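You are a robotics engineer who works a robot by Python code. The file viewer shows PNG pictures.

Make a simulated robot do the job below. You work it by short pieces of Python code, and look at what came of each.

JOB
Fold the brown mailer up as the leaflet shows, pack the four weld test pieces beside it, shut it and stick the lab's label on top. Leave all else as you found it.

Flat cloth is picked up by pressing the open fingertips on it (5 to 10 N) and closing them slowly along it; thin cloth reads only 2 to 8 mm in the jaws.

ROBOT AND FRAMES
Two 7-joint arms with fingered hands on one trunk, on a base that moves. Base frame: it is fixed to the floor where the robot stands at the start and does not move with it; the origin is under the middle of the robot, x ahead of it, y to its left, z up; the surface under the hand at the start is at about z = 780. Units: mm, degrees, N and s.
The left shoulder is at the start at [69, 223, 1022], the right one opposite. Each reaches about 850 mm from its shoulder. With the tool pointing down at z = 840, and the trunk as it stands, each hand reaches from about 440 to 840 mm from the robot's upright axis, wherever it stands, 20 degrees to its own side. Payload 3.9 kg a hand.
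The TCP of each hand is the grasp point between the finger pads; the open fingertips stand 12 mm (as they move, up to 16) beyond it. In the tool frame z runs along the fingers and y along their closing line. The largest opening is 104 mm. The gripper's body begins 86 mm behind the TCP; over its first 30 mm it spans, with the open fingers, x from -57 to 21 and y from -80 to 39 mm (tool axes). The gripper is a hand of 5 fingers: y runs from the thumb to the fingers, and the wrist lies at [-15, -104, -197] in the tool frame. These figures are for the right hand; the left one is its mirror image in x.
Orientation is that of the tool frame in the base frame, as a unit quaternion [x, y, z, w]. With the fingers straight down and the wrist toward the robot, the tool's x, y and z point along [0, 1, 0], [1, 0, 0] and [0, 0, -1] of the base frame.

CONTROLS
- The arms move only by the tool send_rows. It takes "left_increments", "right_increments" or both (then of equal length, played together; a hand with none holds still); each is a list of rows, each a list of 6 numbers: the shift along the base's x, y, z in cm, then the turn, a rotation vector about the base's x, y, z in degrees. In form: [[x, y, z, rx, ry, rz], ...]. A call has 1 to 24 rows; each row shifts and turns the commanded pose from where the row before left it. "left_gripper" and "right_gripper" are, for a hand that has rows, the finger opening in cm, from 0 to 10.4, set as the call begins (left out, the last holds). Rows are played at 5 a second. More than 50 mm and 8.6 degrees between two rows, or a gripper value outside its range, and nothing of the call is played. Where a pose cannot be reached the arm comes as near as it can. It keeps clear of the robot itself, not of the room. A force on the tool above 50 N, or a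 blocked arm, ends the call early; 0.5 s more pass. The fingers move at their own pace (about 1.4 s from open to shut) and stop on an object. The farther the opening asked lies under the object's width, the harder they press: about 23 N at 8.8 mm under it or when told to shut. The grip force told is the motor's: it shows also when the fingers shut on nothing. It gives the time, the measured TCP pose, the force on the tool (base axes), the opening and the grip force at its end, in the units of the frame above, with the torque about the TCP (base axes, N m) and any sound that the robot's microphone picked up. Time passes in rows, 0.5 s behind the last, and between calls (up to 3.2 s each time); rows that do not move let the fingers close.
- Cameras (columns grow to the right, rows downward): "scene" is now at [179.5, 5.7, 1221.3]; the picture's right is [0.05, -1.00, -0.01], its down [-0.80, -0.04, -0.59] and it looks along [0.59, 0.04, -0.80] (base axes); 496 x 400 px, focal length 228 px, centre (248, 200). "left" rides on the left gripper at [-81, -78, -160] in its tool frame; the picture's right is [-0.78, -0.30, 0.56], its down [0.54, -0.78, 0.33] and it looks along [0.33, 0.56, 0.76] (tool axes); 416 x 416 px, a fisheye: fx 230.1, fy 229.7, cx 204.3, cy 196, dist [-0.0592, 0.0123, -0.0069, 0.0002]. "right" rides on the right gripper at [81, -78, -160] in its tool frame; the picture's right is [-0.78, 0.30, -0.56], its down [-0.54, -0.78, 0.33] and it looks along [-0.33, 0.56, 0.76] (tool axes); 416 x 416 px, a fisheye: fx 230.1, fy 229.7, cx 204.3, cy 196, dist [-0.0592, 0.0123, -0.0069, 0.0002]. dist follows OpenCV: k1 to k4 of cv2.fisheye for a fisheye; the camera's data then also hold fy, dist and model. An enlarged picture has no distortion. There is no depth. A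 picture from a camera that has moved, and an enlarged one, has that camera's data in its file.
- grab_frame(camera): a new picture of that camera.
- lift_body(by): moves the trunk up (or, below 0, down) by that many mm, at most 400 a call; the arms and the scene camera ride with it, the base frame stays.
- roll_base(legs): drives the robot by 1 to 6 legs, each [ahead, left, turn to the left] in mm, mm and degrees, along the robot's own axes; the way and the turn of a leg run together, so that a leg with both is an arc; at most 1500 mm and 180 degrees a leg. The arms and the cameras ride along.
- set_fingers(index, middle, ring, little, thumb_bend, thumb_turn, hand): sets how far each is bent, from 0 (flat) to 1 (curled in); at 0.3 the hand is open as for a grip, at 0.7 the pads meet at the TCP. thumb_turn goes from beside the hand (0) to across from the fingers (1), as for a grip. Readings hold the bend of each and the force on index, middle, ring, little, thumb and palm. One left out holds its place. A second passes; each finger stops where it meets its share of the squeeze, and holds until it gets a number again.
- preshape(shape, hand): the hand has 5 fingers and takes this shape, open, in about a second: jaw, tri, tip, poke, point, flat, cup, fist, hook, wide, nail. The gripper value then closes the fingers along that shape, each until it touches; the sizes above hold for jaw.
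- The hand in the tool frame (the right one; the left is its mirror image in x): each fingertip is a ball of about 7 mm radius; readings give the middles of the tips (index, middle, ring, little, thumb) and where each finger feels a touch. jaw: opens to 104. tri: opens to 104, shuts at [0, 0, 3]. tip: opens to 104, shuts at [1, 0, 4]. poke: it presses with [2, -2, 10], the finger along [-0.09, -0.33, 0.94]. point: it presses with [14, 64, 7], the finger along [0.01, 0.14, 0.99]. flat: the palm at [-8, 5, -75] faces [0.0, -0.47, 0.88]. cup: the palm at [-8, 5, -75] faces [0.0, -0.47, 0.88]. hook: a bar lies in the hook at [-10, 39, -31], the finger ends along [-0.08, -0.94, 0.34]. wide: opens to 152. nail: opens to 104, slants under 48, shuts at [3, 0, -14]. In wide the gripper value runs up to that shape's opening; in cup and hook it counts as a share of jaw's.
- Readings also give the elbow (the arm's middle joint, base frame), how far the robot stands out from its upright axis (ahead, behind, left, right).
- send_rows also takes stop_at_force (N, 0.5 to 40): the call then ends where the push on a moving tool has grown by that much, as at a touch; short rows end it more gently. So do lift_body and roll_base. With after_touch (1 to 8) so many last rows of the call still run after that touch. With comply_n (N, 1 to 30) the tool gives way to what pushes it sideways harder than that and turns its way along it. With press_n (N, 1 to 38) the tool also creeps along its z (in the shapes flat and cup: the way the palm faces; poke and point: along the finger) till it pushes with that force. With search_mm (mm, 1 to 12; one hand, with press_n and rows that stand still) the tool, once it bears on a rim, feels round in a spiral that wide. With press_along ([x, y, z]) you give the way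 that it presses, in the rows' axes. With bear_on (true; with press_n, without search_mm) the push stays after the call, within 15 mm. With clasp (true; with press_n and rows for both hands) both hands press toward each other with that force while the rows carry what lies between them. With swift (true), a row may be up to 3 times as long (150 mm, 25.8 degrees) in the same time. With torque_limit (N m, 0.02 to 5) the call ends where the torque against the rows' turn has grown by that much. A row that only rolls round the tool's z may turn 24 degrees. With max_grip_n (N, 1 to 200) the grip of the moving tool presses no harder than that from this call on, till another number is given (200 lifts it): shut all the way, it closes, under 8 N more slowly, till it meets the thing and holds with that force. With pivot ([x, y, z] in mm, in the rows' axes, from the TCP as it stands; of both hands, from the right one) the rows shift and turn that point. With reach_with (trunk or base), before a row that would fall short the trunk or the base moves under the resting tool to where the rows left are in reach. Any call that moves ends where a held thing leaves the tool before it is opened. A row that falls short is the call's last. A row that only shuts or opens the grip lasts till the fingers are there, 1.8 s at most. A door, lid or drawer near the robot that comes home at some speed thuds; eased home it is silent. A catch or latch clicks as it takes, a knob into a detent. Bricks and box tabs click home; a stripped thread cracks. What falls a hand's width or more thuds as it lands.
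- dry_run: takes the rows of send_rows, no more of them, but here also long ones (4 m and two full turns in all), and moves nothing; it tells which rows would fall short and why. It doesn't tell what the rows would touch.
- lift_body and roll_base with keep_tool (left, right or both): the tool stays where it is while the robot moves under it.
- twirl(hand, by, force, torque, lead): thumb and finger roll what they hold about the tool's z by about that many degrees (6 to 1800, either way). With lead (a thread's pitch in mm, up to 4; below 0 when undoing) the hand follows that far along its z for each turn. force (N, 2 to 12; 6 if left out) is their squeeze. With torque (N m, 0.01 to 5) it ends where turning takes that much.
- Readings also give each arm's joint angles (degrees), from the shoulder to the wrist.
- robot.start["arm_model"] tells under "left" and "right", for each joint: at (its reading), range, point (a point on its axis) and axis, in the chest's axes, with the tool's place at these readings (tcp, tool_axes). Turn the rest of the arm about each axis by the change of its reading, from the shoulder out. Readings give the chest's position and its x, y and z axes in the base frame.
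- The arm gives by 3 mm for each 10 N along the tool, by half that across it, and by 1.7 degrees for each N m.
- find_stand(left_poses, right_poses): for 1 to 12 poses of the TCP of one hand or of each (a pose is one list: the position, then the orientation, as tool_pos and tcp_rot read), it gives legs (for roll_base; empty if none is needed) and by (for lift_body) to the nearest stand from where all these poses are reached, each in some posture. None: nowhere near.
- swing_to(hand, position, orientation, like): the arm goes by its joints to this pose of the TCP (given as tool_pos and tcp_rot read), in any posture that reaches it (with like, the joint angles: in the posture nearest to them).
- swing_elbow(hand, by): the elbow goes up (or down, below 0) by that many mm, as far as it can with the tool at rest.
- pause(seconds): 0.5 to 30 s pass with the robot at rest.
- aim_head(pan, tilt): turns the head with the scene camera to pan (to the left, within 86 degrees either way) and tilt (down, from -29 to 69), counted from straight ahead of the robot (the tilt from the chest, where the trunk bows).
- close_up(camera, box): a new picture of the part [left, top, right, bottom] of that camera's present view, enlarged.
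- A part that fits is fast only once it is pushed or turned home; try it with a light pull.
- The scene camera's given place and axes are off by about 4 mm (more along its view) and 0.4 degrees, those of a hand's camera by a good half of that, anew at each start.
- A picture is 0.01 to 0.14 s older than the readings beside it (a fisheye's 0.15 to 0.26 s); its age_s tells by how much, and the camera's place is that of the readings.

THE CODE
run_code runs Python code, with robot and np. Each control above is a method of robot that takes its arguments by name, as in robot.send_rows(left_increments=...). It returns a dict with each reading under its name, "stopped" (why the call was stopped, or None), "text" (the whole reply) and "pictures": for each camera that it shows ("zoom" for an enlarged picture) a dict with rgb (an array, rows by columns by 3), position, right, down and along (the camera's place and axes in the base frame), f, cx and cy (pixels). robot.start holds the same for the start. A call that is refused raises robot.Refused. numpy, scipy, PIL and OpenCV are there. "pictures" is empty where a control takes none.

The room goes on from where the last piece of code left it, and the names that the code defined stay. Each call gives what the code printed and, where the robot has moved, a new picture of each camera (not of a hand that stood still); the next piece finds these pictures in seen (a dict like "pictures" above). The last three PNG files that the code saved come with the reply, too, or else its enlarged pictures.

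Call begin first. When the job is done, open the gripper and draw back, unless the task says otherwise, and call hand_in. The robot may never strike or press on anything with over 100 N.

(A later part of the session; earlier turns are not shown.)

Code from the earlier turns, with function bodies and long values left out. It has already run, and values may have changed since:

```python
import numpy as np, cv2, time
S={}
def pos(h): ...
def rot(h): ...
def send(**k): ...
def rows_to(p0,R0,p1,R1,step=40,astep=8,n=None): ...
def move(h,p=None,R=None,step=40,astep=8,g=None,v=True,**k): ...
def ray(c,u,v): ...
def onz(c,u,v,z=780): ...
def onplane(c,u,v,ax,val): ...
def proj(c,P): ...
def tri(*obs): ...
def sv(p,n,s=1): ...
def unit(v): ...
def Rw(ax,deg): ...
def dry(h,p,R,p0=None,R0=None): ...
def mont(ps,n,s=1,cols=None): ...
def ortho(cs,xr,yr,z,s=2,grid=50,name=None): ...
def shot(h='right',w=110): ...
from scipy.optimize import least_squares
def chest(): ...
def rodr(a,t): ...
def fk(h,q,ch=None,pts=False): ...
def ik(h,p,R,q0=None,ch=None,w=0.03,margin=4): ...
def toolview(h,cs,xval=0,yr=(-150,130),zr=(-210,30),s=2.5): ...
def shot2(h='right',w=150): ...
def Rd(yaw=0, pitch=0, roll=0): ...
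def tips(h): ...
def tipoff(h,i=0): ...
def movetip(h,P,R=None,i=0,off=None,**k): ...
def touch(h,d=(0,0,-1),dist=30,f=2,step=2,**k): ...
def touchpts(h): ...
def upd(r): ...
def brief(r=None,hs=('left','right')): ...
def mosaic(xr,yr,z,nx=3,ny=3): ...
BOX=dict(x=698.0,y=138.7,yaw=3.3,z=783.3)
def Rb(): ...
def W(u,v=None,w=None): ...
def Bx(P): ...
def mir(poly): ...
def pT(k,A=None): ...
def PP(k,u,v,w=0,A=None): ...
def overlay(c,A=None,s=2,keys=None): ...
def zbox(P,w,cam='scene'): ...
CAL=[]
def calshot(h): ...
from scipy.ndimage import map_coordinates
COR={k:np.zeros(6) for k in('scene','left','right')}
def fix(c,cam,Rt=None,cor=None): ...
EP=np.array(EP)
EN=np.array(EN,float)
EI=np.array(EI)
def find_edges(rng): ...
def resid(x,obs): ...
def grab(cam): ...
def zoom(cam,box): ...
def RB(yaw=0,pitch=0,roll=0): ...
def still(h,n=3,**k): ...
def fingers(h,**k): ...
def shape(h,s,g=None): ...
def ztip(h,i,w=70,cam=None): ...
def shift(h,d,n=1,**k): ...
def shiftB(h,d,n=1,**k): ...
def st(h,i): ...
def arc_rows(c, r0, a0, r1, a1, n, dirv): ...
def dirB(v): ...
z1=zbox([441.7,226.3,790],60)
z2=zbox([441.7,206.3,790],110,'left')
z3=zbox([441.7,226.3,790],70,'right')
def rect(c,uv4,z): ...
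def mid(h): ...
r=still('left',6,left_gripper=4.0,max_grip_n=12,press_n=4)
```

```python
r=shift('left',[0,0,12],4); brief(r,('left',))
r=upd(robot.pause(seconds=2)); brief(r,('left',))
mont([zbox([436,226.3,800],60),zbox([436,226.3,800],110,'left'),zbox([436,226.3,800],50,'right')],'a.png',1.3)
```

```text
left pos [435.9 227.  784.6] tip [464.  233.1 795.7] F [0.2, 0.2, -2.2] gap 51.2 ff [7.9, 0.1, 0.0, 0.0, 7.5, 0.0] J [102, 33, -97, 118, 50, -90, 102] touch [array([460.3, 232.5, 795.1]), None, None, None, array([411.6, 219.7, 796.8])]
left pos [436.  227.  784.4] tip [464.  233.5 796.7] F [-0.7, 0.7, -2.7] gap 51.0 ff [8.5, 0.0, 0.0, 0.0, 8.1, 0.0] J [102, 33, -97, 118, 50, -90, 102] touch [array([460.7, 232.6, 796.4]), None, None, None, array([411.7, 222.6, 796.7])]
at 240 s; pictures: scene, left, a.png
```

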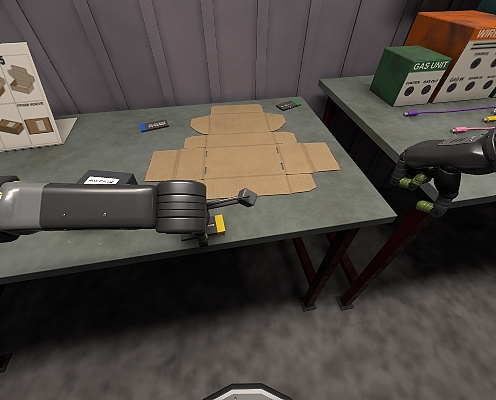

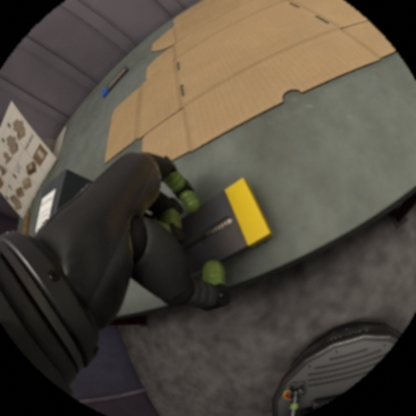

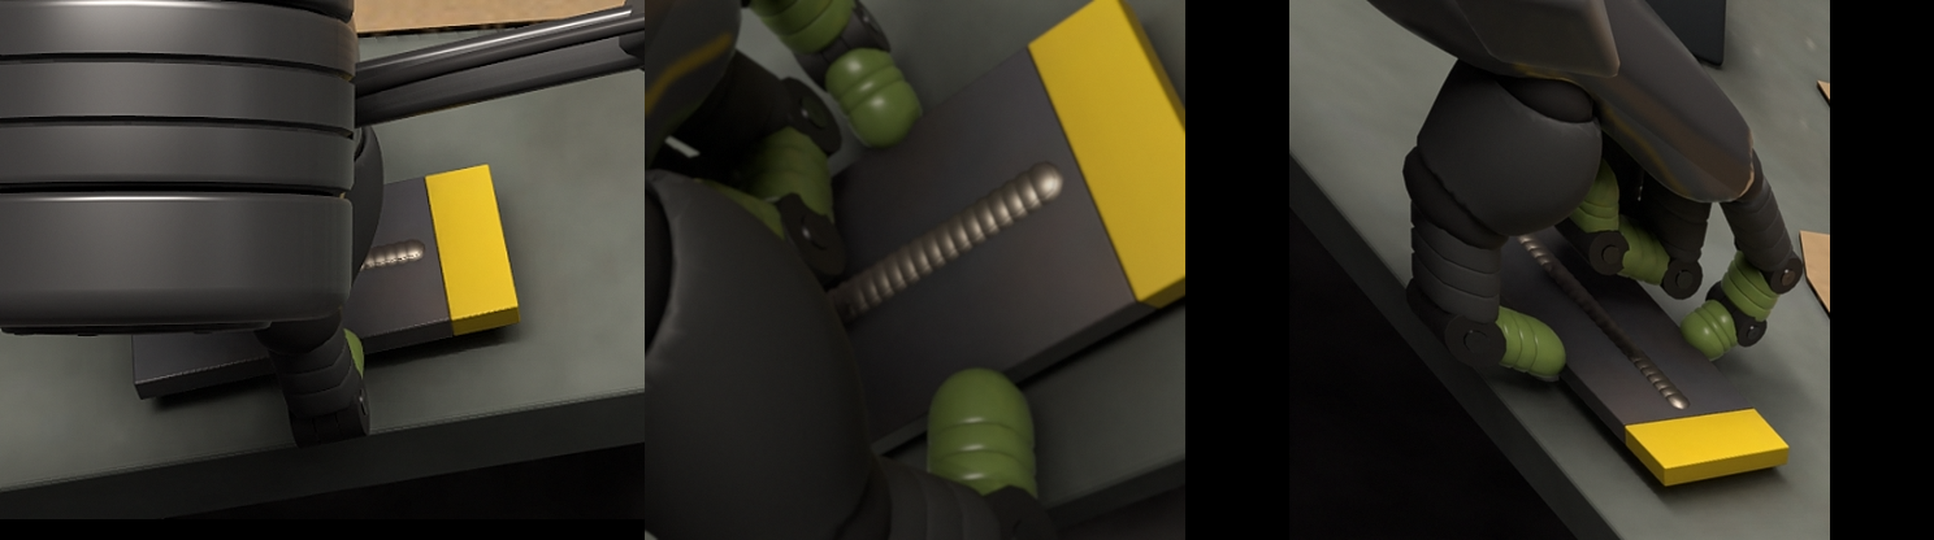

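```python
r=shift('left',[0,0,20],4)
r=move('left',pos('left')+[60,20,0],step=15)
r=upd(robot.roll_base(legs=[[150,30,0]])); brief(r,('left',)); print(S['robot x, y, heading'])
r=move('left',[700,400,pos('left')[2]],Rd(0),step=20,astep=4)
print(ik('left',[700,590,775],Rd(0)))
```

```text
| stopped in row 5 (left hand): the held thing left the tool; the commanded pose is now the measured one
left pos [473.5 239.8 806.5] tip [500.  245.7 821.3] F [-0.4, -0.5, 0.8] gap 41.6 ff [0.1, 0.0, 0.0, 0.1, 0.1, 0.1] J [103, 34, -95, 111, 53, -87, 94] touch None
left pos [622.8 268.3 806.6] tip [649.3 274.2 821.4] F [-0.1, 0.0, 0.1] gap 41.3 ff [0.0, 0.0, 0.1, 0.1, 0.1, 0.0] J [103, 34, -95, 111, 53, -87, 94] touch None
[79.3, 155.8, -0.0]
left pos [701.6 400.3 806. ] tip [728.7 399.4 820.9] F [0.2, 0.7, 0.4] gap 41.3 ff [0.0, 0.0, 0.1, 0.1, 0.0, 0.0] J [102, 50, -94, 97, 60, -62, 55] touch None
(array([ 96.8,  65.4, -92.4,  81.5,  75.9, -47.7,  21.9]), 0.0)
at 248 s; pictures: scene, right, left
```

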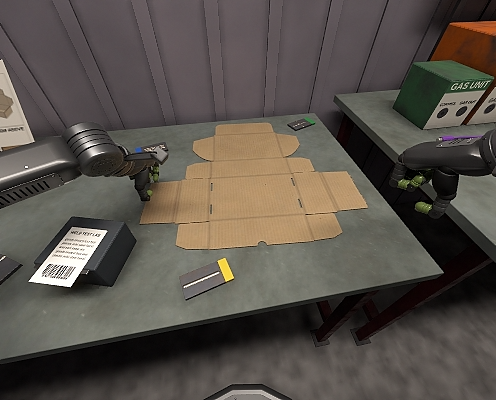

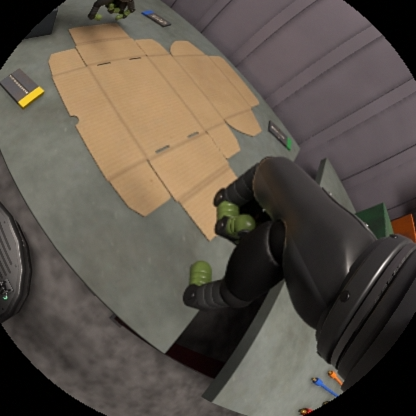

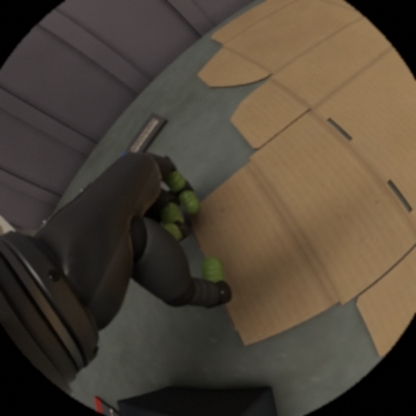

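```python
move('left',[620,420,930],v=False)
r=upd(robot.roll_base(legs=[[-110,0,0]])); print(S['robot x, y, heading'])
def find_piece(P,z,w=70,cam='scene',name='a.png'):
    c=zbox([P[0],P[1],z],w,cam)
    o=ortho(c,(P[0]-75,P[0]+75),(P[1]-75,P[1]+75),z,5,10,name)
    return c
z1=find_piece([470,240],787.5,80)
```

```text
[-26.6, 159.9, 0.2]
at 251 s; pictures: scene, right, left, a.png
```

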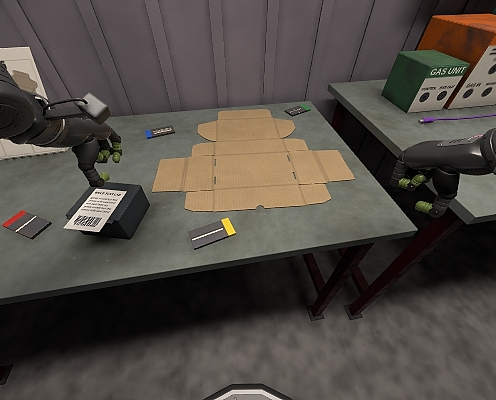

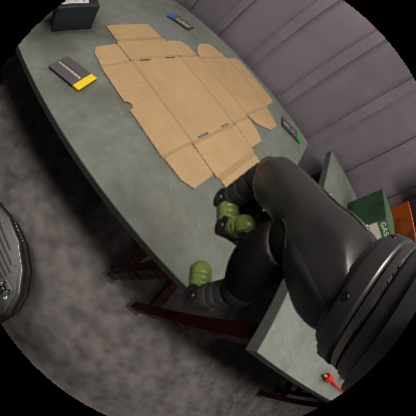

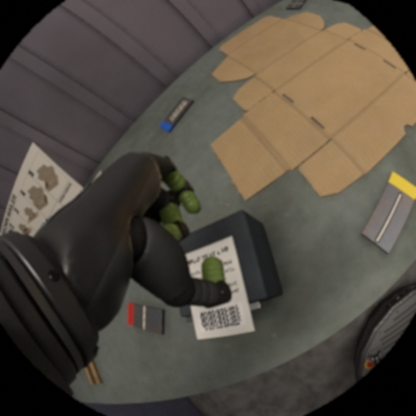

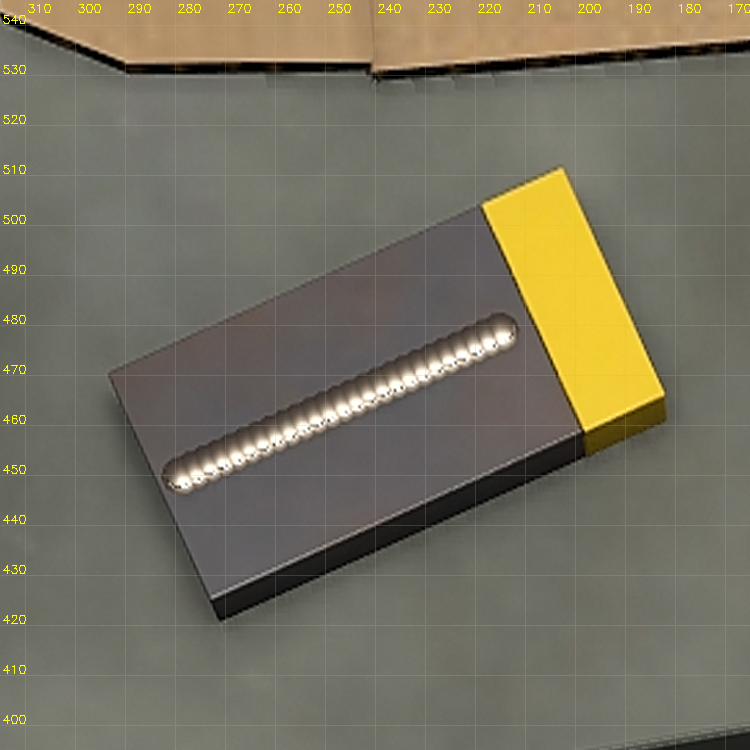

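```python
shape('left','tri',6.0)
move('left',[468.2,237.7,930],Rd(24.5),v=False)
move('left',[468.2,237.7,830],Rd(24.5),v=False)
move('left',[468.2,237.7,800],Rd(24.5),step=10,v=False)
r=touch('left',dist=14,f=2.5,step=1)
r=still('left',4,press_n=6); brief(r,('left',)); print(tips('left')[[0,1,4]].round(1))
r=still('left',8,left_gripper=4.0,max_grip_n=9,press_n=6); brief(r,('left',)); print(tips('left')[[0,1,4]].round(1))
r=shift('left',[0,0,8],4); brief(r,('left',)); print(tips('left')[[0,1,4]].round(1))
def views(P,ws=(60,110,50),s=1.3,name='a.png'):
    mont([zbox(P,ws[0]),zbox(P,ws[1],'left'),zbox(P,ws[2],'right')],name,s)
views([468,238,795])
```

```text
left pos [469.3 239.9 791.3] tip [507.7 247.2 788. ] F [-0.1, -1.4, 4.9] gap 59.4 ff [0.5, 2.6, 0.0, 0.0, 1.8, 0.0] J [109, 26, -103, 116, 57, -94, 116] touch [array([510.4, 244.3, 779.8]), array([495.9, 266.7, 779.6]), None, None, array([433. , 219.3, 779.3])]
[[507.7 247.2 788. ]
 [498.8 263.3 787.8]
 [435.  223.6 788.2]]
left pos [469.  239.6 791.4] tip [498.2 243.4 787.6] F [-1.0, 0.5, 6.3] gap 45.4 ff [3.5, 7.1, 0.0, 0.0, 11.6, 0.0] J [109, 26, -103, 116, 57, -94, 116] touch [array([494.2, 241.1, 787.2]), array([486.2, 258.9, 784.3]), None, None, array([442.6, 226.4, 784.8])]
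[[498.2 243.4 787.6]
 [490.7 258.1 787.1]
 [439.1 225.7 788.7]]
left pos [468.5 240.1 797.4] tip [495.8 243.6 793.5] F [0.2, 0.4, 3.3] gap 40.1 ff [3.5, 3.3, 0.1, 0.0, 7.8, 0.0] J [109, 26, -102, 116, 58, -95, 116] touch [array([491.2, 240.3, 793.3]), array([484.2, 257.4, 793.9]), None, None, array([441.3, 232. , 787.6])]
[[495.8 243.6 793.5]
 [488.2 259.4 794.4]
 [443.2 228.4 794.8]]
at 266 s; pictures: scene, left, a.png
```

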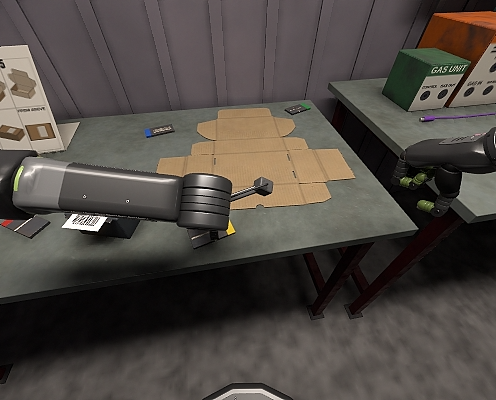

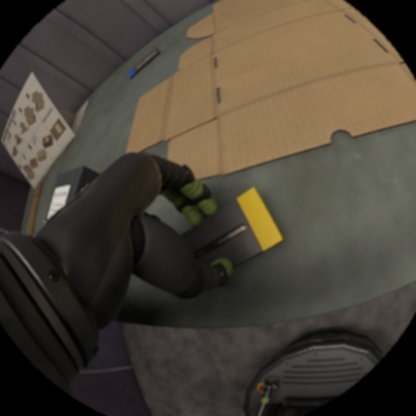

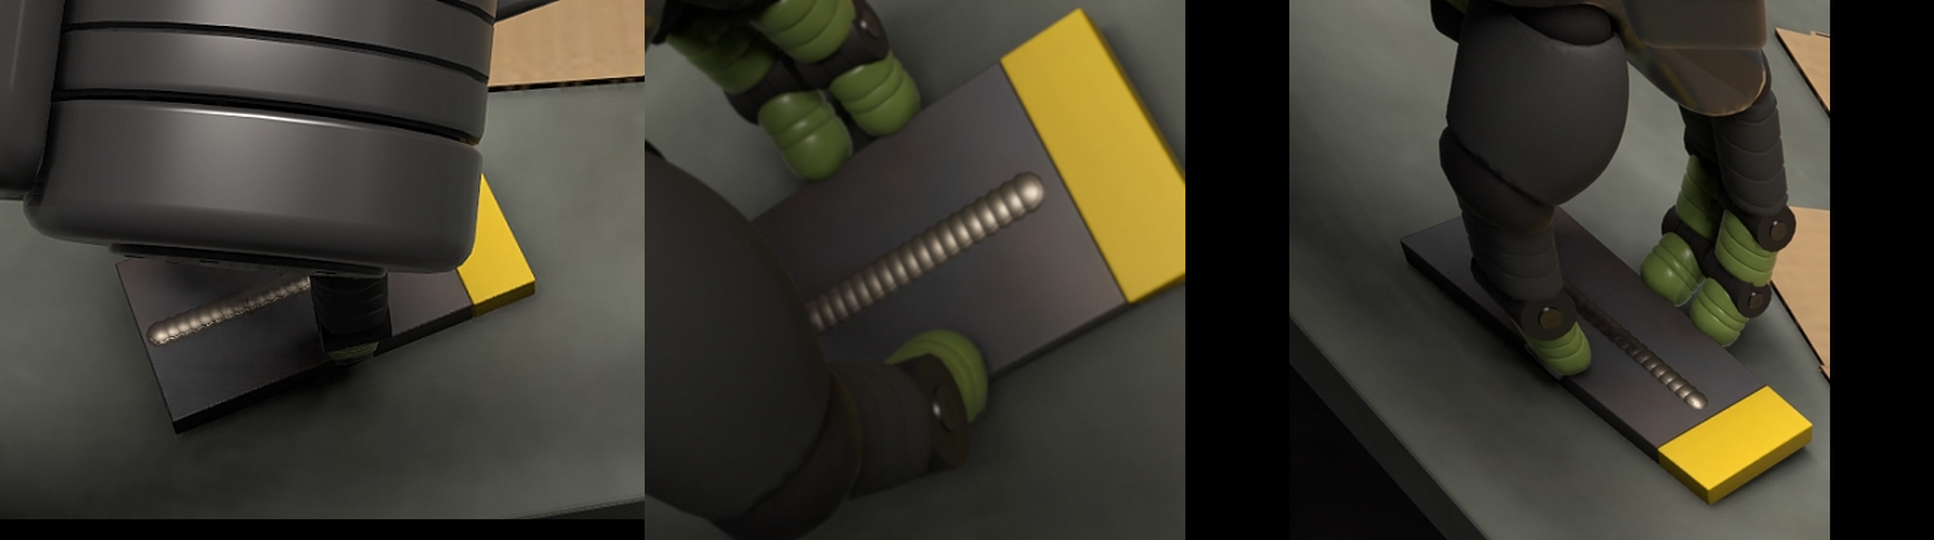

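```python
shift('left',[0,0,-6],3); still('left',4,left_gripper=6.0); shift('left',[0,0,30],2)
shape('left','nail',5.7)
z1=find_piece([470,240],787.5,80,name='b.png')
```

```text
at 272 s; pictures: scene, left, b.png
```

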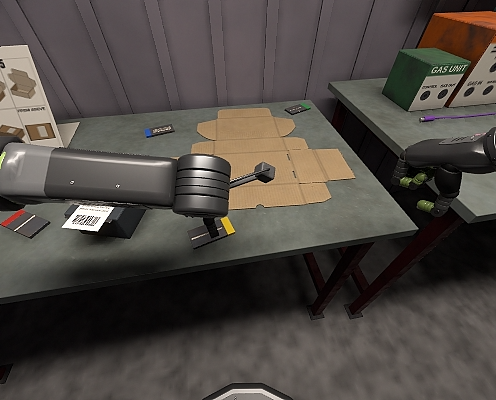

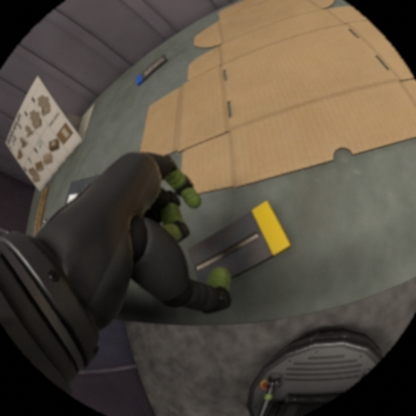

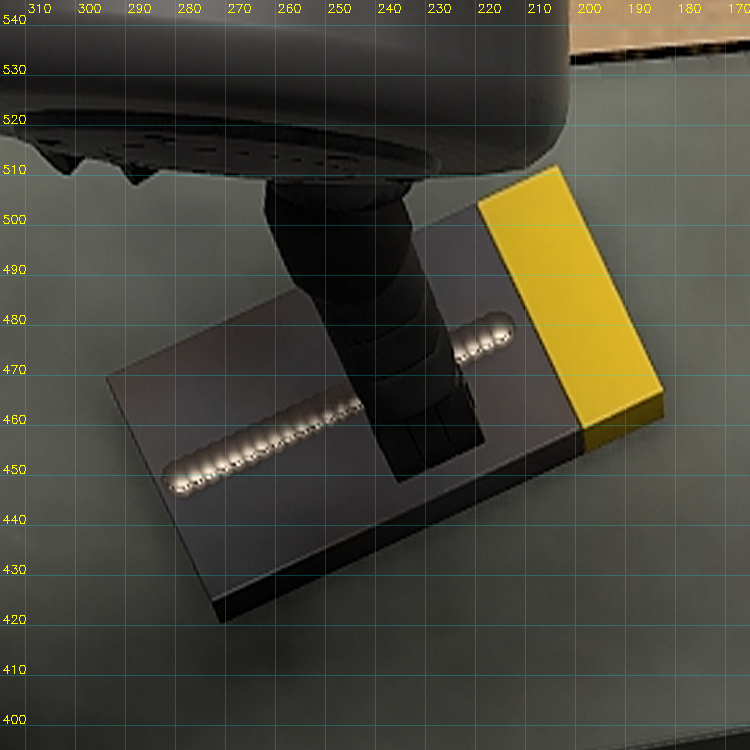

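```python
def nailgrip(h,c,yaw,wd=5.0,f=12,g=None):
    movetip(h,[c[0],c[1],800],Rd(yaw),off=mid(h),v=False,step=15)
    movetip(h,[c[0],c[1],797],Rd(yaw),off=mid(h),v=False)
    touch(h,dist=14,f=2.5,step=1); still(h,3,press_n=4)
    still(h,3,**{h+'_gripper':wd+.2},max_grip_n=10); still(h,4,press_n=5)
    r=still(h,6,**{h+'_gripper':wd-1 if g is None else g},max_grip_n=f,press_n=5); brief(r,(h,)); print(tips(h)[[0,4]].round(1))
nailgrip('left',[468.2,238.3],25,f=20,g=3.0)
r=shift('left',[0,0,9],3); brief(r,('left',))
for k in range(3):
    r=send(left_increments=[[1,.3,0,0,0,0]]*2+[[-1,-.3,0,0,0,0]]*2); brief(r,('left',))
    if r['stopped']: break
views([468,238,795])
```

```text
left pos [469.  239.5 776.2] tip [495.5 251.8 787.8] F [0.2, 2.0, 5.9] gap 50.9 ff [19.9, 0.0, 0.0, 0.0, 18.0, 0.0] J [107, 26, -104, 115, 56, -94, 117] touch [array([492.1, 248.9, 786.3]), None, None, None, array([446.8, 228.7, 787.8])]
[[495.5 251.8 787.8]
 [442.  226.7 789.4]]
left pos [467.2 239.6 782.6] tip [493.3 250.7 794.2] F [-0.2, 0.2, -1.6] gap 51.0 ff [13.0, 0.0, 0.0, 0.0, 15.0, 0.1] J [107, 26, -103, 116, 57, -95, 117] touch [array([488. , 251.1, 791. ]), None, None, None, array([443.2, 230.4, 788. ])]
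left pos [468.  240.1 782.3] tip [494.1 251.3 793.9] F [1.0, -0.5, -0.1] gap 51.7 ff [13.9, 0.0, 0.0, 0.0, 14.7, 0.0] J [107, 26, -102, 116, 56, -95, 116] touch [array([489.1, 251.7, 791.5]), None, None, None, array([443.4, 231.2, 786.9])]
left pos [467.9 239.3 781.6] tip [494.8 251.2 793.4] F [0.5, 0.3, -0.6] gap 52.0 ff [14.4, 0.0, 0.0, 0.0, 15.1, 0.1] J [107, 26, -103, 116, 56, -95, 116] touch [array([489.5, 250.7, 789.9]), None, None, None, array([444.3, 231.4, 785.8])]
left pos [469.3 240.4 782.8] tip [496.2 252.2 794.5] F [-0.6, -0.3, -1.4] gap 52.0 ff [14.1, 0.0, 0.0, 0.1, 15.2, 0.0] J [108, 26, -103, 116, 57, -95, 117] touch [array([490.2, 250.7, 791.9]), None, None, None, array([445.5, 232.8, 787.8])]
at 286 s; pictures: scene, left, a.png
```

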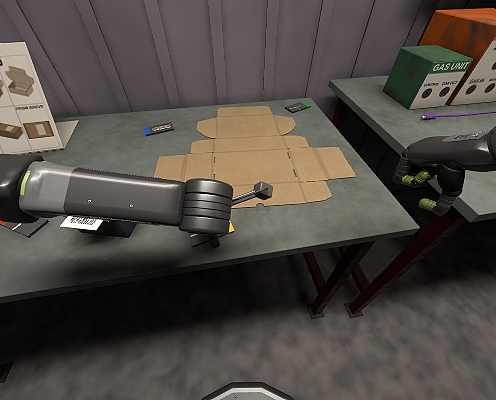

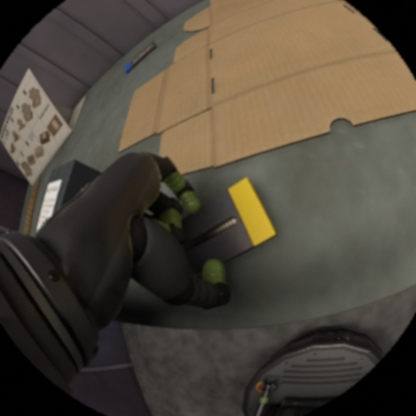

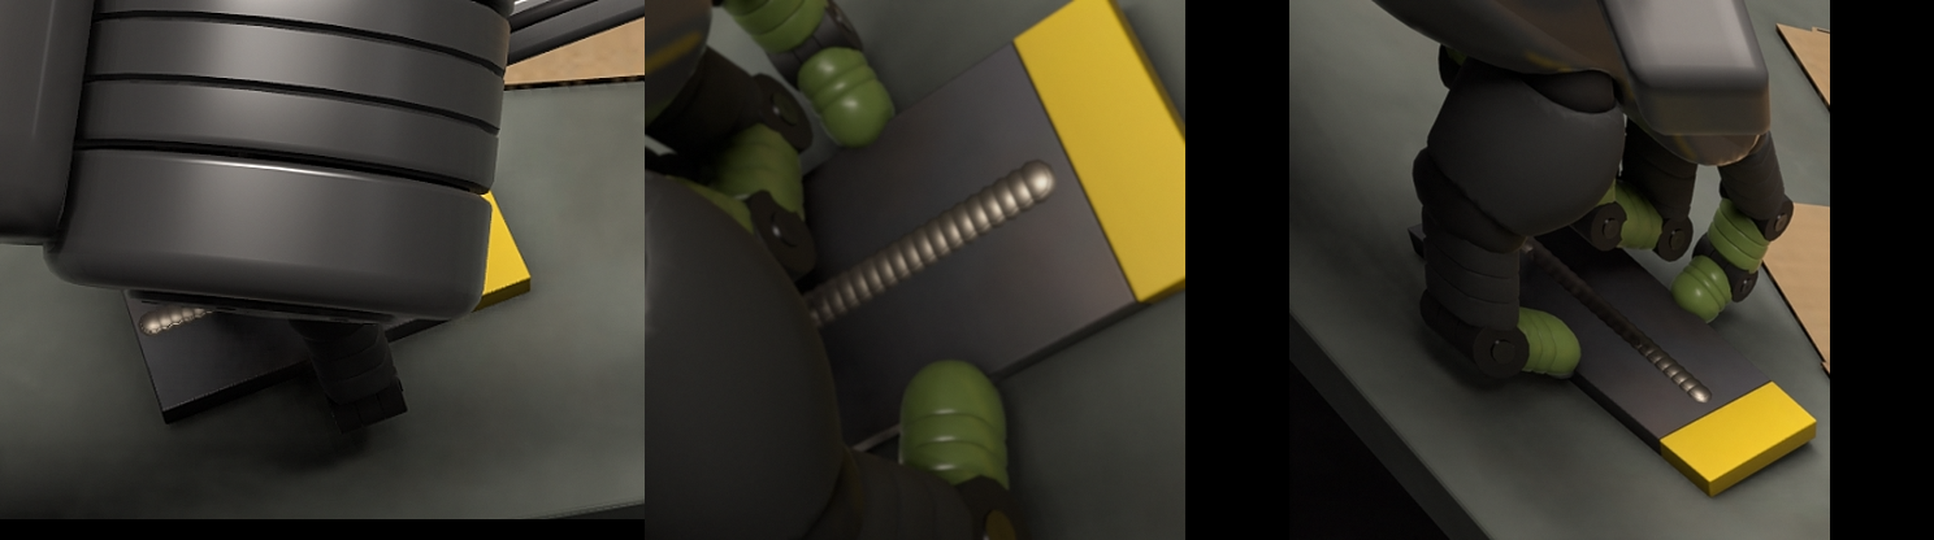

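```python
r=shift('left',[0,0,6],3); brief(r,('left',))
for k in range(3):
    r=send(left_increments=[[1,.3,0,0,0,0]]*2+[[-1,-.3,0,0,0,0]]*2); brief(r,('left',))
    if r['stopped']: break
r=upd(robot.pause(seconds=4)); brief(r,('left',))
views([468,238,795])
```

```text
left pos [468.8 240.4 787.7] tip [495.7 252.2 799.5] F [0.8, 0.7, -3.6] gap 52.0 ff [14.1, 0.1, 0.0, 0.0, 14.5, 0.1] J [108, 26, -102, 116, 58, -95, 116] touch [array([489.8, 251.6, 795.8]), None, None, None, array([445.2, 232.7, 792.1])]
left pos [469.2 241.  790.5] tip [496.  252.8 802.5] F [0.4, -1.0, -2.6] gap 52.0 ff [14.0, 0.0, 0.0, 0.1, 14.5, 0.0] J [108, 26, -102, 116, 57, -96, 116] touch [array([490.3, 251.7, 798.9]), None, None, None, array([444.3, 234.3, 793.8])]
left pos [467.9 240.6 790. ] tip [494.7 252.4 802. ] F [-0.5, -0.2, -3.0] gap 52.0 ff [14.0, 0.0, 0.0, 0.0, 14.4, 0.0] J [108, 26, -102, 116, 57, -96, 116] touch [array([488.6, 251.8, 797.8]), None, None, None, array([444. , 233.1, 793.5])]
left pos [467.4 240.6 789.6] tip [494.2 252.4 801.6] F [-1.3, 0.0, -2.7] gap 52.0 ff [14.0, 0.0, 0.0, 0.1, 14.4, 0.0] J [108, 26, -102, 116, 57, -95, 117] touch [array([488.7, 251.8, 797.8]), None, None, None, array([443.6, 233.8, 793.4])]
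left pos [469.4 240.8 788.6] tip [496.2 252.6 800.6] F [-0.3, -0.5, -3.1] gap 52.0 ff [13.8, 0.0, 0.0, 0.1, 14.2, 0.0] J [108, 26, -102, 116, 57, -95, 116] touch [array([490.5, 251.6, 797.3]), None, None, None, array([445.1, 232.8, 792.1])]
at 294 s; pictures: scene, left, a.png
```

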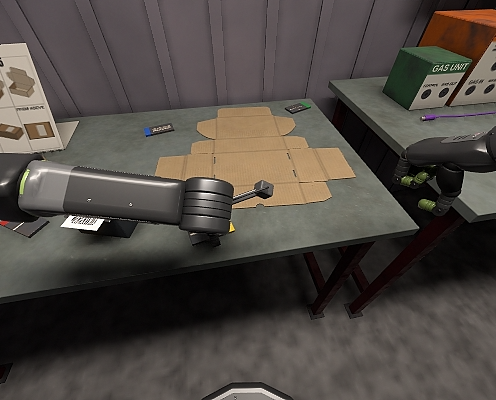

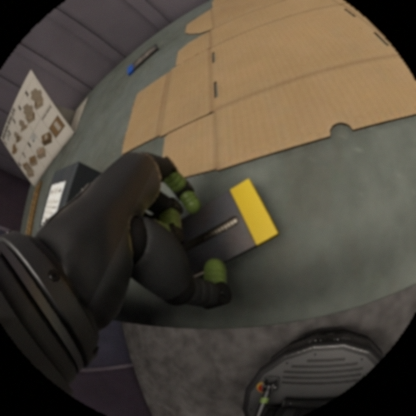

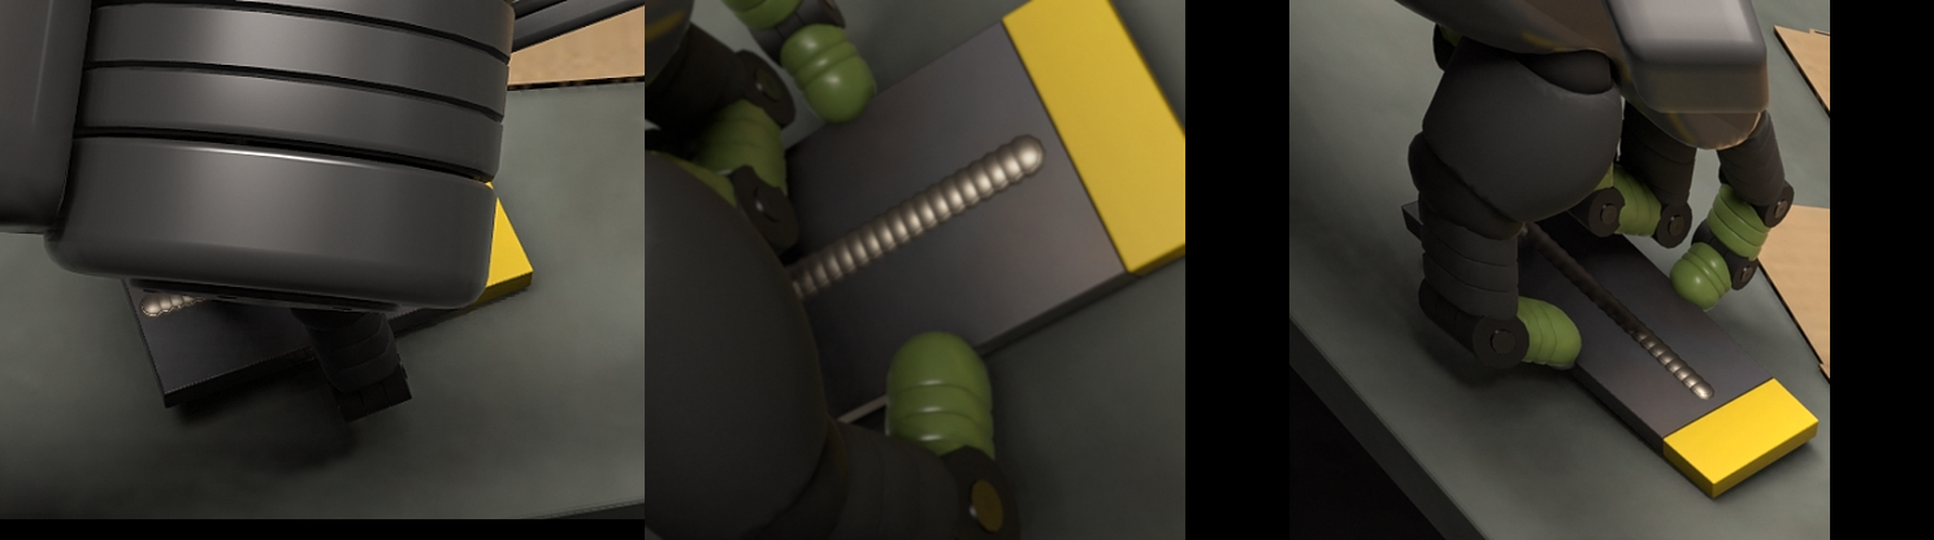

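```python
def ok(r):
    if r.get('stopped'): 
        brief(r); raise RuntimeError(r['stopped'])
    return r
ok(shift('left',[0,0,7],3)); z=pos('left')[2]
ok(move('left',[530,270,z],Rd(10),step=10,astep=3))
ok(upd(robot.roll_base(legs=[[110,0,0]]))); brief(None,('left',))
ok(move('left',[700,400,z],Rd(0),step=15,astep=3))
ok(move('left',[700,610,z],Rd(0),step=15,astep=3))
```

```text
left pos [531.1 269.3 795.3] tip [560.1 273.6 807.3] F [-0.3, 0.4, -3.2] gap 52.0 ff [13.8, 0.0, 0.0, 0.0, 14.3, 0.0] J [110, 34, -103, 109, 55, -78, 92] touch [array([554.4, 273.7, 804. ]), None, None, None, array([505.1, 267.6, 799.7])]
left pos [637.6 271.2 796. ] tip [666.6 275.6 808. ] F [0.3, -0.6, -3.1] gap 52.0 ff [13.9, 0.0, 0.0, 0.1, 14.1, 0.1] J [110, 34, -103, 109, 55, -78, 92] touch [array([660.5, 276. , 805.5]), None, None, None, array([612.7, 269.4, 800.3])]
left pos [699.4 401.2 795. ] tip [728.7 400.6 807.1] F [0.2, -0.2, -3.1] gap 52.0 ff [13.8, 0.1, 0.0, 0.0, 14.2, 0.0] J [109, 50, -104, 97, 62, -58, 58] touch [array([724.1, 402.6, 804.3]), None, None, None, array([675. , 404.8, 798.4])]
left pos [700.2 608.9 794.1] tip [730.9 608.1 806.4] F [-0.5, 0.1, -2.4] gap 46.7 ff [16.7, 0.1, 0.0, 0.1, 16.1, 0.0] J [106, 66, -101, 80, 83, -47, 18] touch [array([728.6, 612.3, 798.8]), None, None, None, array([678.1, 611.5, 799.7])]
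at 306 s; pictures: scene, right, left
```

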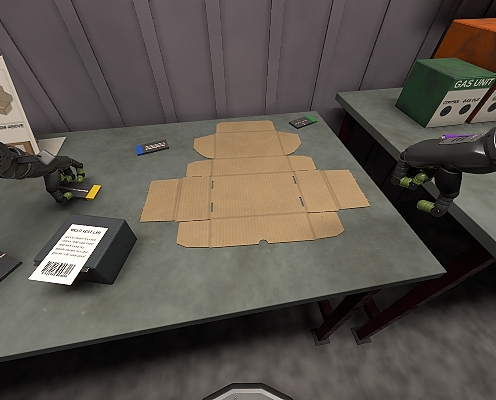

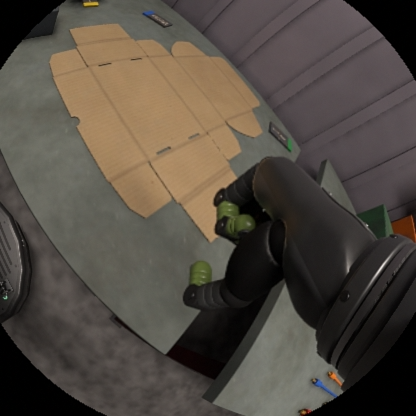

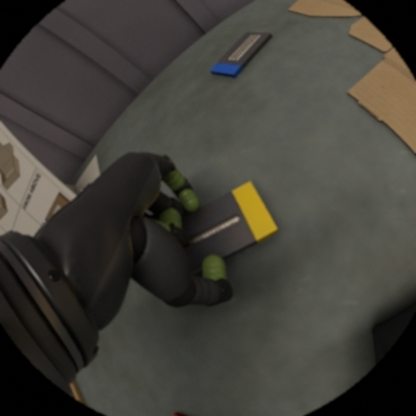

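```python
r=touch('left',dist=24,f=2.5,step=1); brief(r,('left',))
still('left',4,left_gripper=6.2); shift('left',[0,0,60],4)
move('left',[640,450,960],Rd(-30),v=False)
shape('left','jaw',10.4); still('left',1,max_grip_n=200)
def fitflat(cs,A=None,rng=(25,10,5)):
    global CAL,COR
    # fit box x,y,yaw to the flat outline in corrected pictures
    for rg in rng:
        ob=[]
        for c in cs:
            im=np.array(c['rgb']).astype(float); br=im[...,0]-im[...,2]; lum=im.mean(2); ts=np.arange(-rg,rg+.01,.25)
            for j in range(len(EP)):
                if A is not None and EI[j] not in A: continue
                uv=proj(c,W(EP[j]*.995+np.outer(ts,EN[j])))
                if uv.min()<3 or uv[:,0].max()>im.shape[1]-4 or uv[:,1].max()>im.shape[0]-4: continue
                b=map_coordinates(br,[uv[:,1],uv[:,0]],order=1); l=map_coordinates(lum,[uv[:,1],uv[:,0]],order=1)
                if b[:5].mean()<35 or abs(b[-3:].mean())>16: continue
                k=np.argmax(b<(b[:5].mean()+b[-3:].mean())/2); ob.append((j,W(EP[j]*.995+ts[k]*EN[j])))
        J=np.array([a for a,_ in ob]);P=np.array([b for _,b in ob])
        f=lambda x:((Rw([0,0,1],x[2]).inv().apply(P-[x[0],x[1],BOX['z']])-EP[J]*.995)*EN[J]).sum(1)
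        s=least_squares(f,[BOX['x'],BOX['y'],BOX['yaw']],loss='soft_l1'); BOX.update(x=float(s.x[0]),y=float(s.x[1]),yaw=float(s.x[2]))
    print(len(J),np.median(np.abs(s.fun)).round(2),BOX)
fitflat(mosaic((520,1120),(-180,460),783.3,2,2)[1:])
cs=grab('scene')
ortho([cs],(330,1200),(-330,800),780.5,1,50,'a.png');
```

```text
| stopped in row 16 (left hand): the force on the tool changed by as much as was asked; the commanded pose now lies on the row's line, as far along as the tool got
left pos [699.  610.4 780.6] tip [728.4 608.4 793.9] F [-0.5, 0.8, -0.5] gap 46.4 ff [16.7, 0.1, 0.0, 0.0, 15.4, 0.0] J [105, 66, -101, 80, 82, -46, 18] touch [array([724.4, 612.4, 788.4]), None, None, None, array([675.7, 613.5, 786.9])]
161 0.25 {'x': 703.7649363386137, 'y': 134.041355028663, 'yaw': 4.618054446948915, 'z': 783.3}
at 317 s; pictures: scene, left, a.png
```

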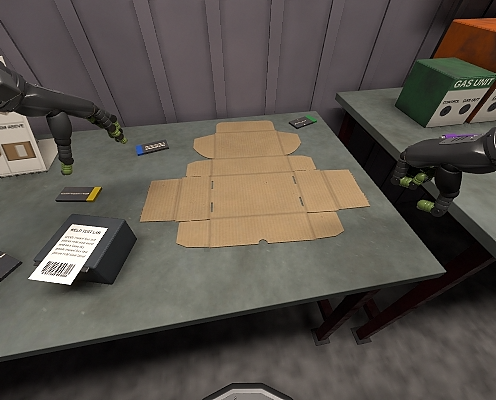

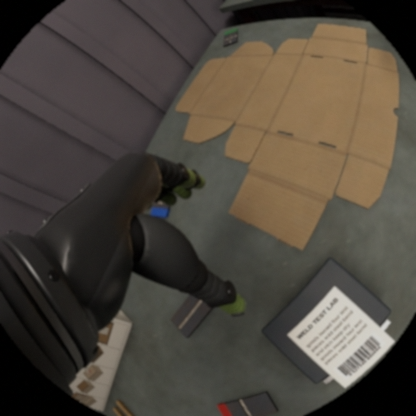

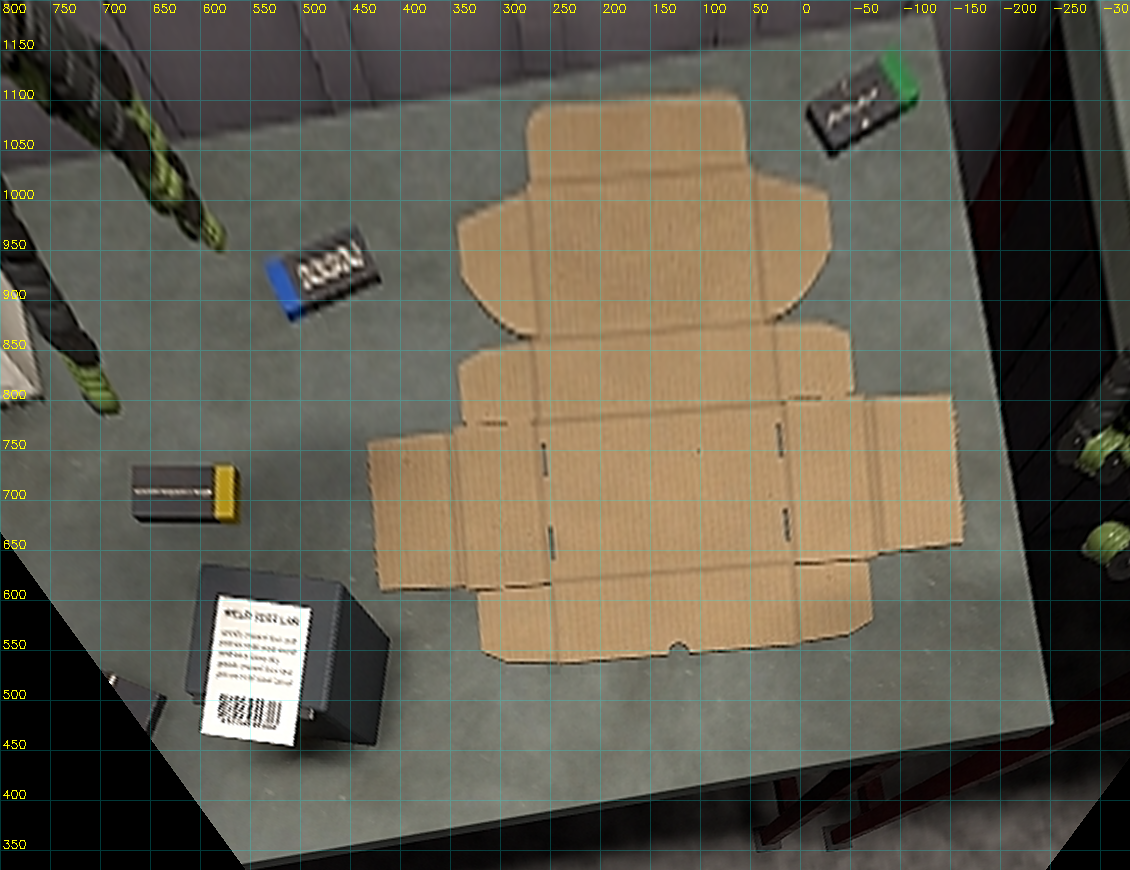

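```python
move('right',[480,-200,980],v=False)
r=upd(robot.roll_base(legs=[[-30,-90,0]])); print(S['robot x, y, heading'])
move('left',W(20,0,150),RB(-80),v=False)
move('left',W(20,0,22),RB(-80))
r=touch('left',dist=20,f=3,step=1)
r=still('left',5,press_n=10); brief(r,('left',))
def drag(h,d,dyaw,n,f=10):
    r=send(**{h+'_increments':[[d[0]/10/n,d[1]/10/n,0,0,0,dyaw/n]]*n},press_n=f); brief(r,(h,))
    c=pos(h)[:2]-d; b=np.array([BOX['x'],BOX['y']])-c; b=Rw([0,0,1],dyaw).apply([*b,0])[:2]+c+d
    BOX.update(x=float(b[0]),y=float(b[1]),yaw=BOX['yaw']+dyaw)
drag('left',np.array([-60,-40]),0,10)
sv({'rgb':overlay(grab('scene'))},'a.png')
```

```text
[50.8, 68.1, 0.0]
left pos [723.6 135.9 804.5] tip [732.6  78.1 801.7] F [-0.3, -0.1, 0.4] gap 99.7 ff [0.0, 0.0, 0.1, 0.0, 0.0, 0.0] J [99, 18, -86, 48, 114, -65, -52] touch None
left pos [723.6 135.2 792.7] tip [732.6  77.3 791.1] F [-1.6, 3.6, 9.9] gap 99.5 ff [0.0, 9.7, 0.0, 0.1, 0.3, 0.1] J [97, 18, -85, 48, 114, -64, -53] touch [None, array([747.7,  78. , 782.2]), None, None, array([708.7, 193.1, 783. ])]
left pos [665.1  94.6 794.7] tip [674.7  36.8 793.1] F [2.9, 2.8, 11.2] gap 102.5 ff [0.1, 10.0, 0.1, 0.0, 1.4, 0.0] J [97, 24, -87, 71, 106, -56, -35] touch [None, array([688.7,  38.8, 784.4]), None, None, array([649. , 151.2, 783.5])]
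at 331 s; pictures: scene, right, left, a.png
```

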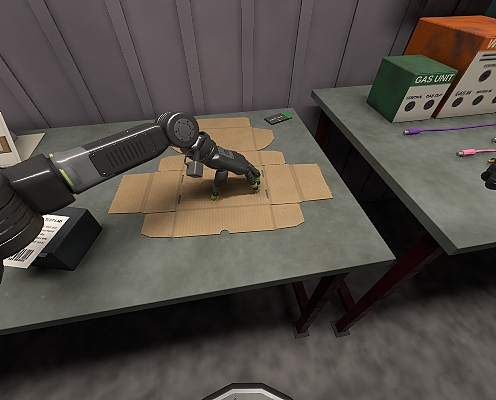

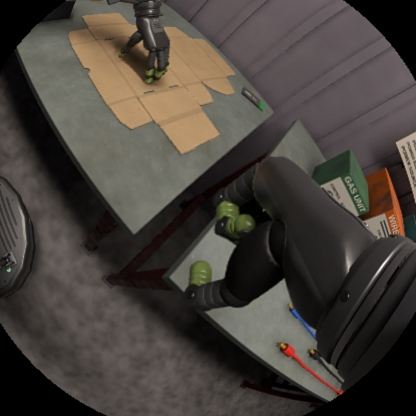

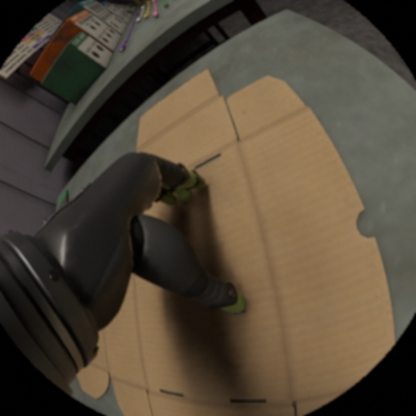

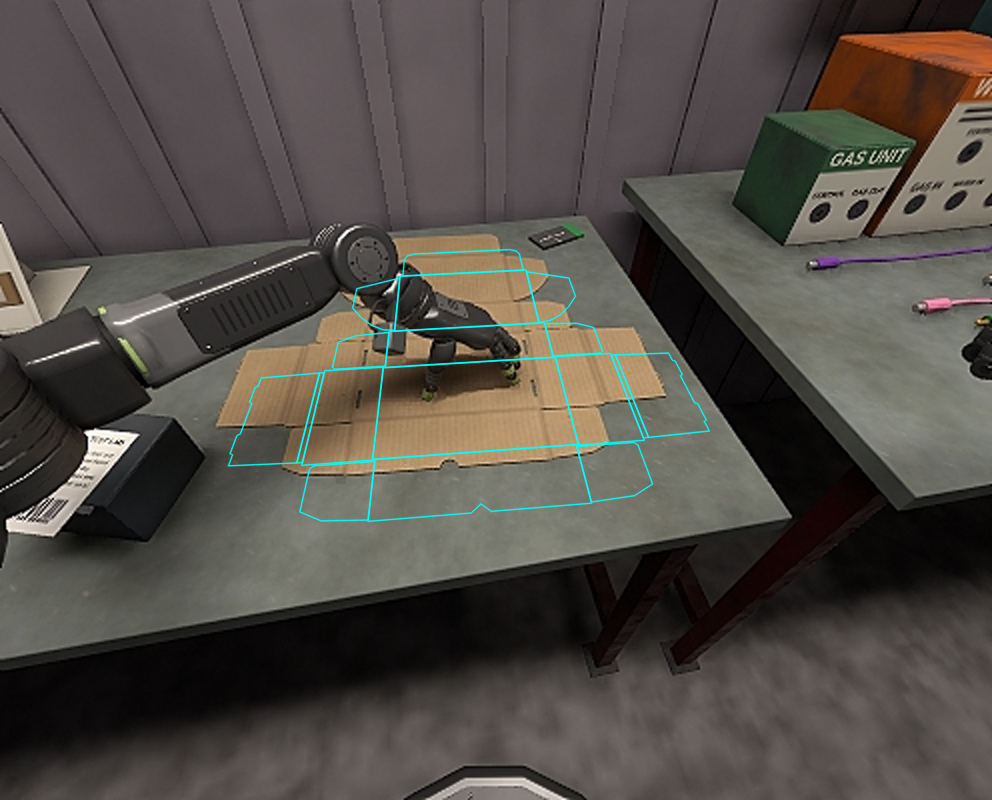

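```python
BOX.update(x=703.8,y=134.0,yaw=4.6)
shift('left',[0,0,25],2)
shape('left','wide',14.5); print(S['left_fingertips'])
move('left',W(20,0,12),RB(-80))
r=touch('left',dist=30,f=3,step=1)
r=still('left',5,press_n=10); brief(r,('left',)); print(S['left_fingertips'],S['left_touch'])
drag('left',np.array([-60,-40]),0,10)
sv({'rgb':overlay(grab('scene'))},'a.png')
```

```text
[[-5.9, 79.2, -11.3], [10.6, 79.1, -9.2], [27.7, 80.9, -13.8], [46.0, 76.3, -35.3], [-0.4, -79.9, -11.7]]
left pos [723.2 135.3 795.7] tip [737.2  57.2 807.5] F [0.3, 0.2, -0.8] gap 144.8 ff [0.0, 0.0, 0.0, 0.0, 0.0, 0.0] J [96, 17, -82, 46, 111, -67, -53] touch None
left pos [724.5 135.8 777.4] tip [738.3  57.8 790.2] F [-1.9, 0.6, 10.7] gap 145.3 ff [0.1, 7.0, 0.0, 0.0, 4.1, 0.1] J [95, 17, -84, 46, 112, -64, -55] touch [None, array([754.5,  56.4, 782.3]), None, None, array([704.6, 214.3, 782.6])]
[[-5.9, 79.2, -11.3], [11.2, 79.8, -11.1], [27.7, 80.9, -13.8], [45.0, 75.6, -34.8], [-0.1, -81.4, -12.9]] [None, [9.4, 84.4, -3.3], None, None, [0.2, -80.9, -6.7]]
left pos [665.7  95.7 779.4] tip [680.   17.8 792. ] F [2.5, 1.8, 10.3] gap 144.8 ff [0.0, 7.1, 0.0, 0.0, 3.0, 0.0] J [95, 24, -86, 69, 105, -56, -37] touch [None, array([695.6,  17.1, 783.7]), None, None, array([644.8, 173.8, 783.6])]
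at 344 s; pictures: scene, left, a.png
```

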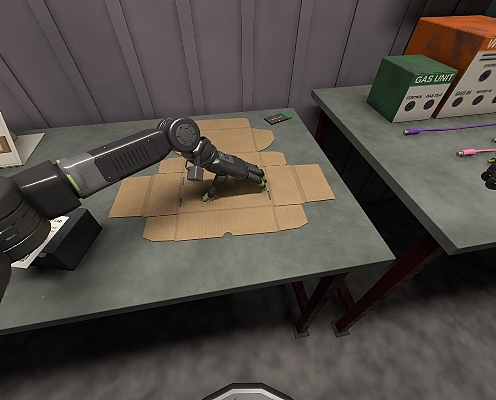

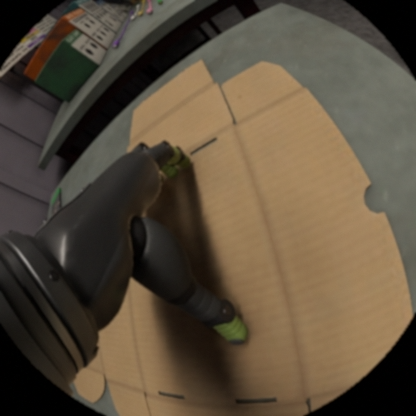

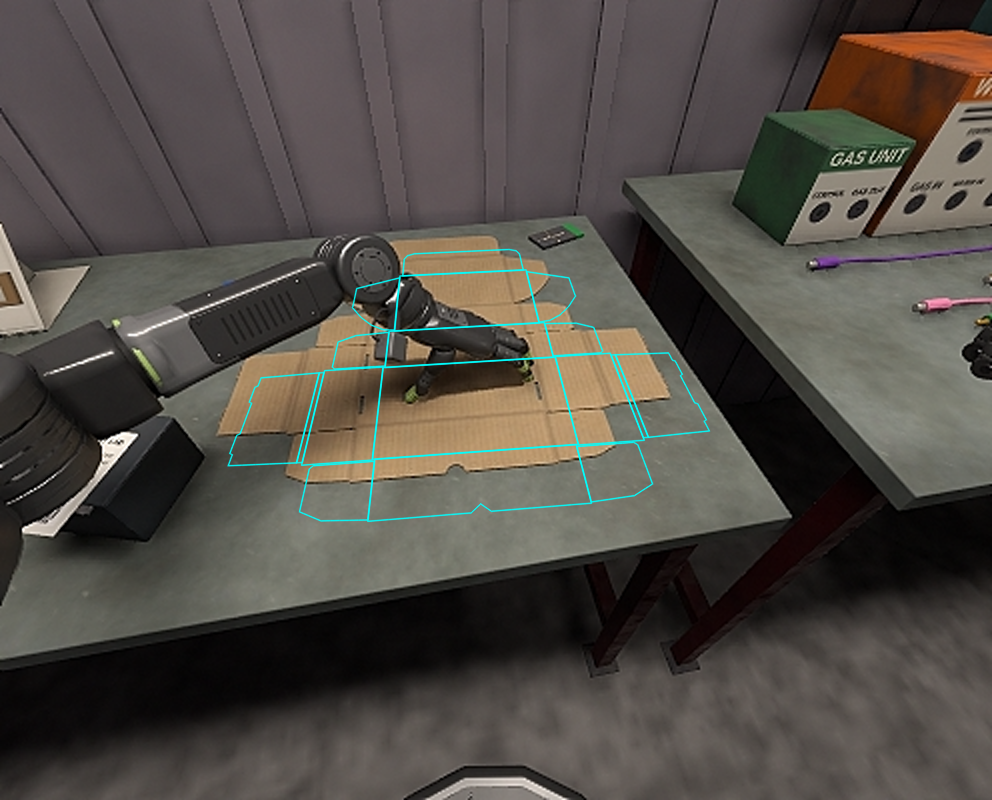

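```python
BOX.update(x=697,y=130.0,yaw=5)
shift('left',[0,0,30],2)
shape('left','flat'); print(S['left_fingertips'])
fitflat(mosaic((520,1120),(-180,460),783.3,2,2)[1:])
movetip('left',W(40,0,25),RB(-60,10),i=1)
r=touch('left',dist=30,f=3,step=1)
r=still('left',5,press_n=8,press_along=[0,0,-1]); brief(r,('left',)); print(S['left_fingertips'],S['left_touch'])
r=send(left_increments=[[-.4,-.3,0,0,0,0]]*10,press_n=8,press_along=[0,0,-1]); brief(r,('left',))
sv({'rgb':overlay(grab('scene'))},'a.png')
```

```text
[[-12.4, 95.6, -24.5], [11.8, 104.2, -17.7], [31.8, 96.6, -23.2], [53.6, 73.1, -32.2], [-52.9, 49.9, -45.7]]
152 0.25 {'x': 693.738531738972, 'y': 126.70762568289346, 'yaw': 5.811592820506697, 'z': 783.3}
left pos [668.2 207.5 772.5] tip [710.5 127.3 813.4] F [-0.2, 0.7, 0.2] gap 0.0 ff [0.0, 0.1, 0.0, 0.0, 0.0, 0.1] J [91, 45, -85, 87, 97, -41, -21] touch None
left pos [666.3 202.7 745.7] tip [708.2 123.1 789.8] F [-0.3, 0.3, 5.8] gap 0.0 ff [0.5, 5.2, 0.5, 0.0, 0.1, 0.0] J [88, 45, -86, 86, 97, -36, -22] touch [array([708.5, 123.1, 783.3]), array([732.4, 127. , 783.1]), array([746. , 148.4, 782.2]), None, None]
[[-12.3, 96.2, -25.2], [9.8, 107.1, -21.1], [33.5, 97.4, -23.6], [55.4, 76.5, -36.8], [-40.9, 56.2, -47.8]] [[-12.1, 95.0, -18.9], [9.6, 105.5, -16.4], [33.1, 96.1, -17.3], None, None]
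left pos [629.5 173.6 745.8] tip [672.4  94.9 790.5] F [2.3, 2.3, 8.5] gap 0.0 ff [0.1, 8.3, 0.2, 0.1, 0.0, 0.0] J [88, 47, -89, 97, 83, -33, -5] touch [None, array([697.4,  98. , 783.2]), None, None, None]
at 358 s; pictures: scene, left, a.png
```

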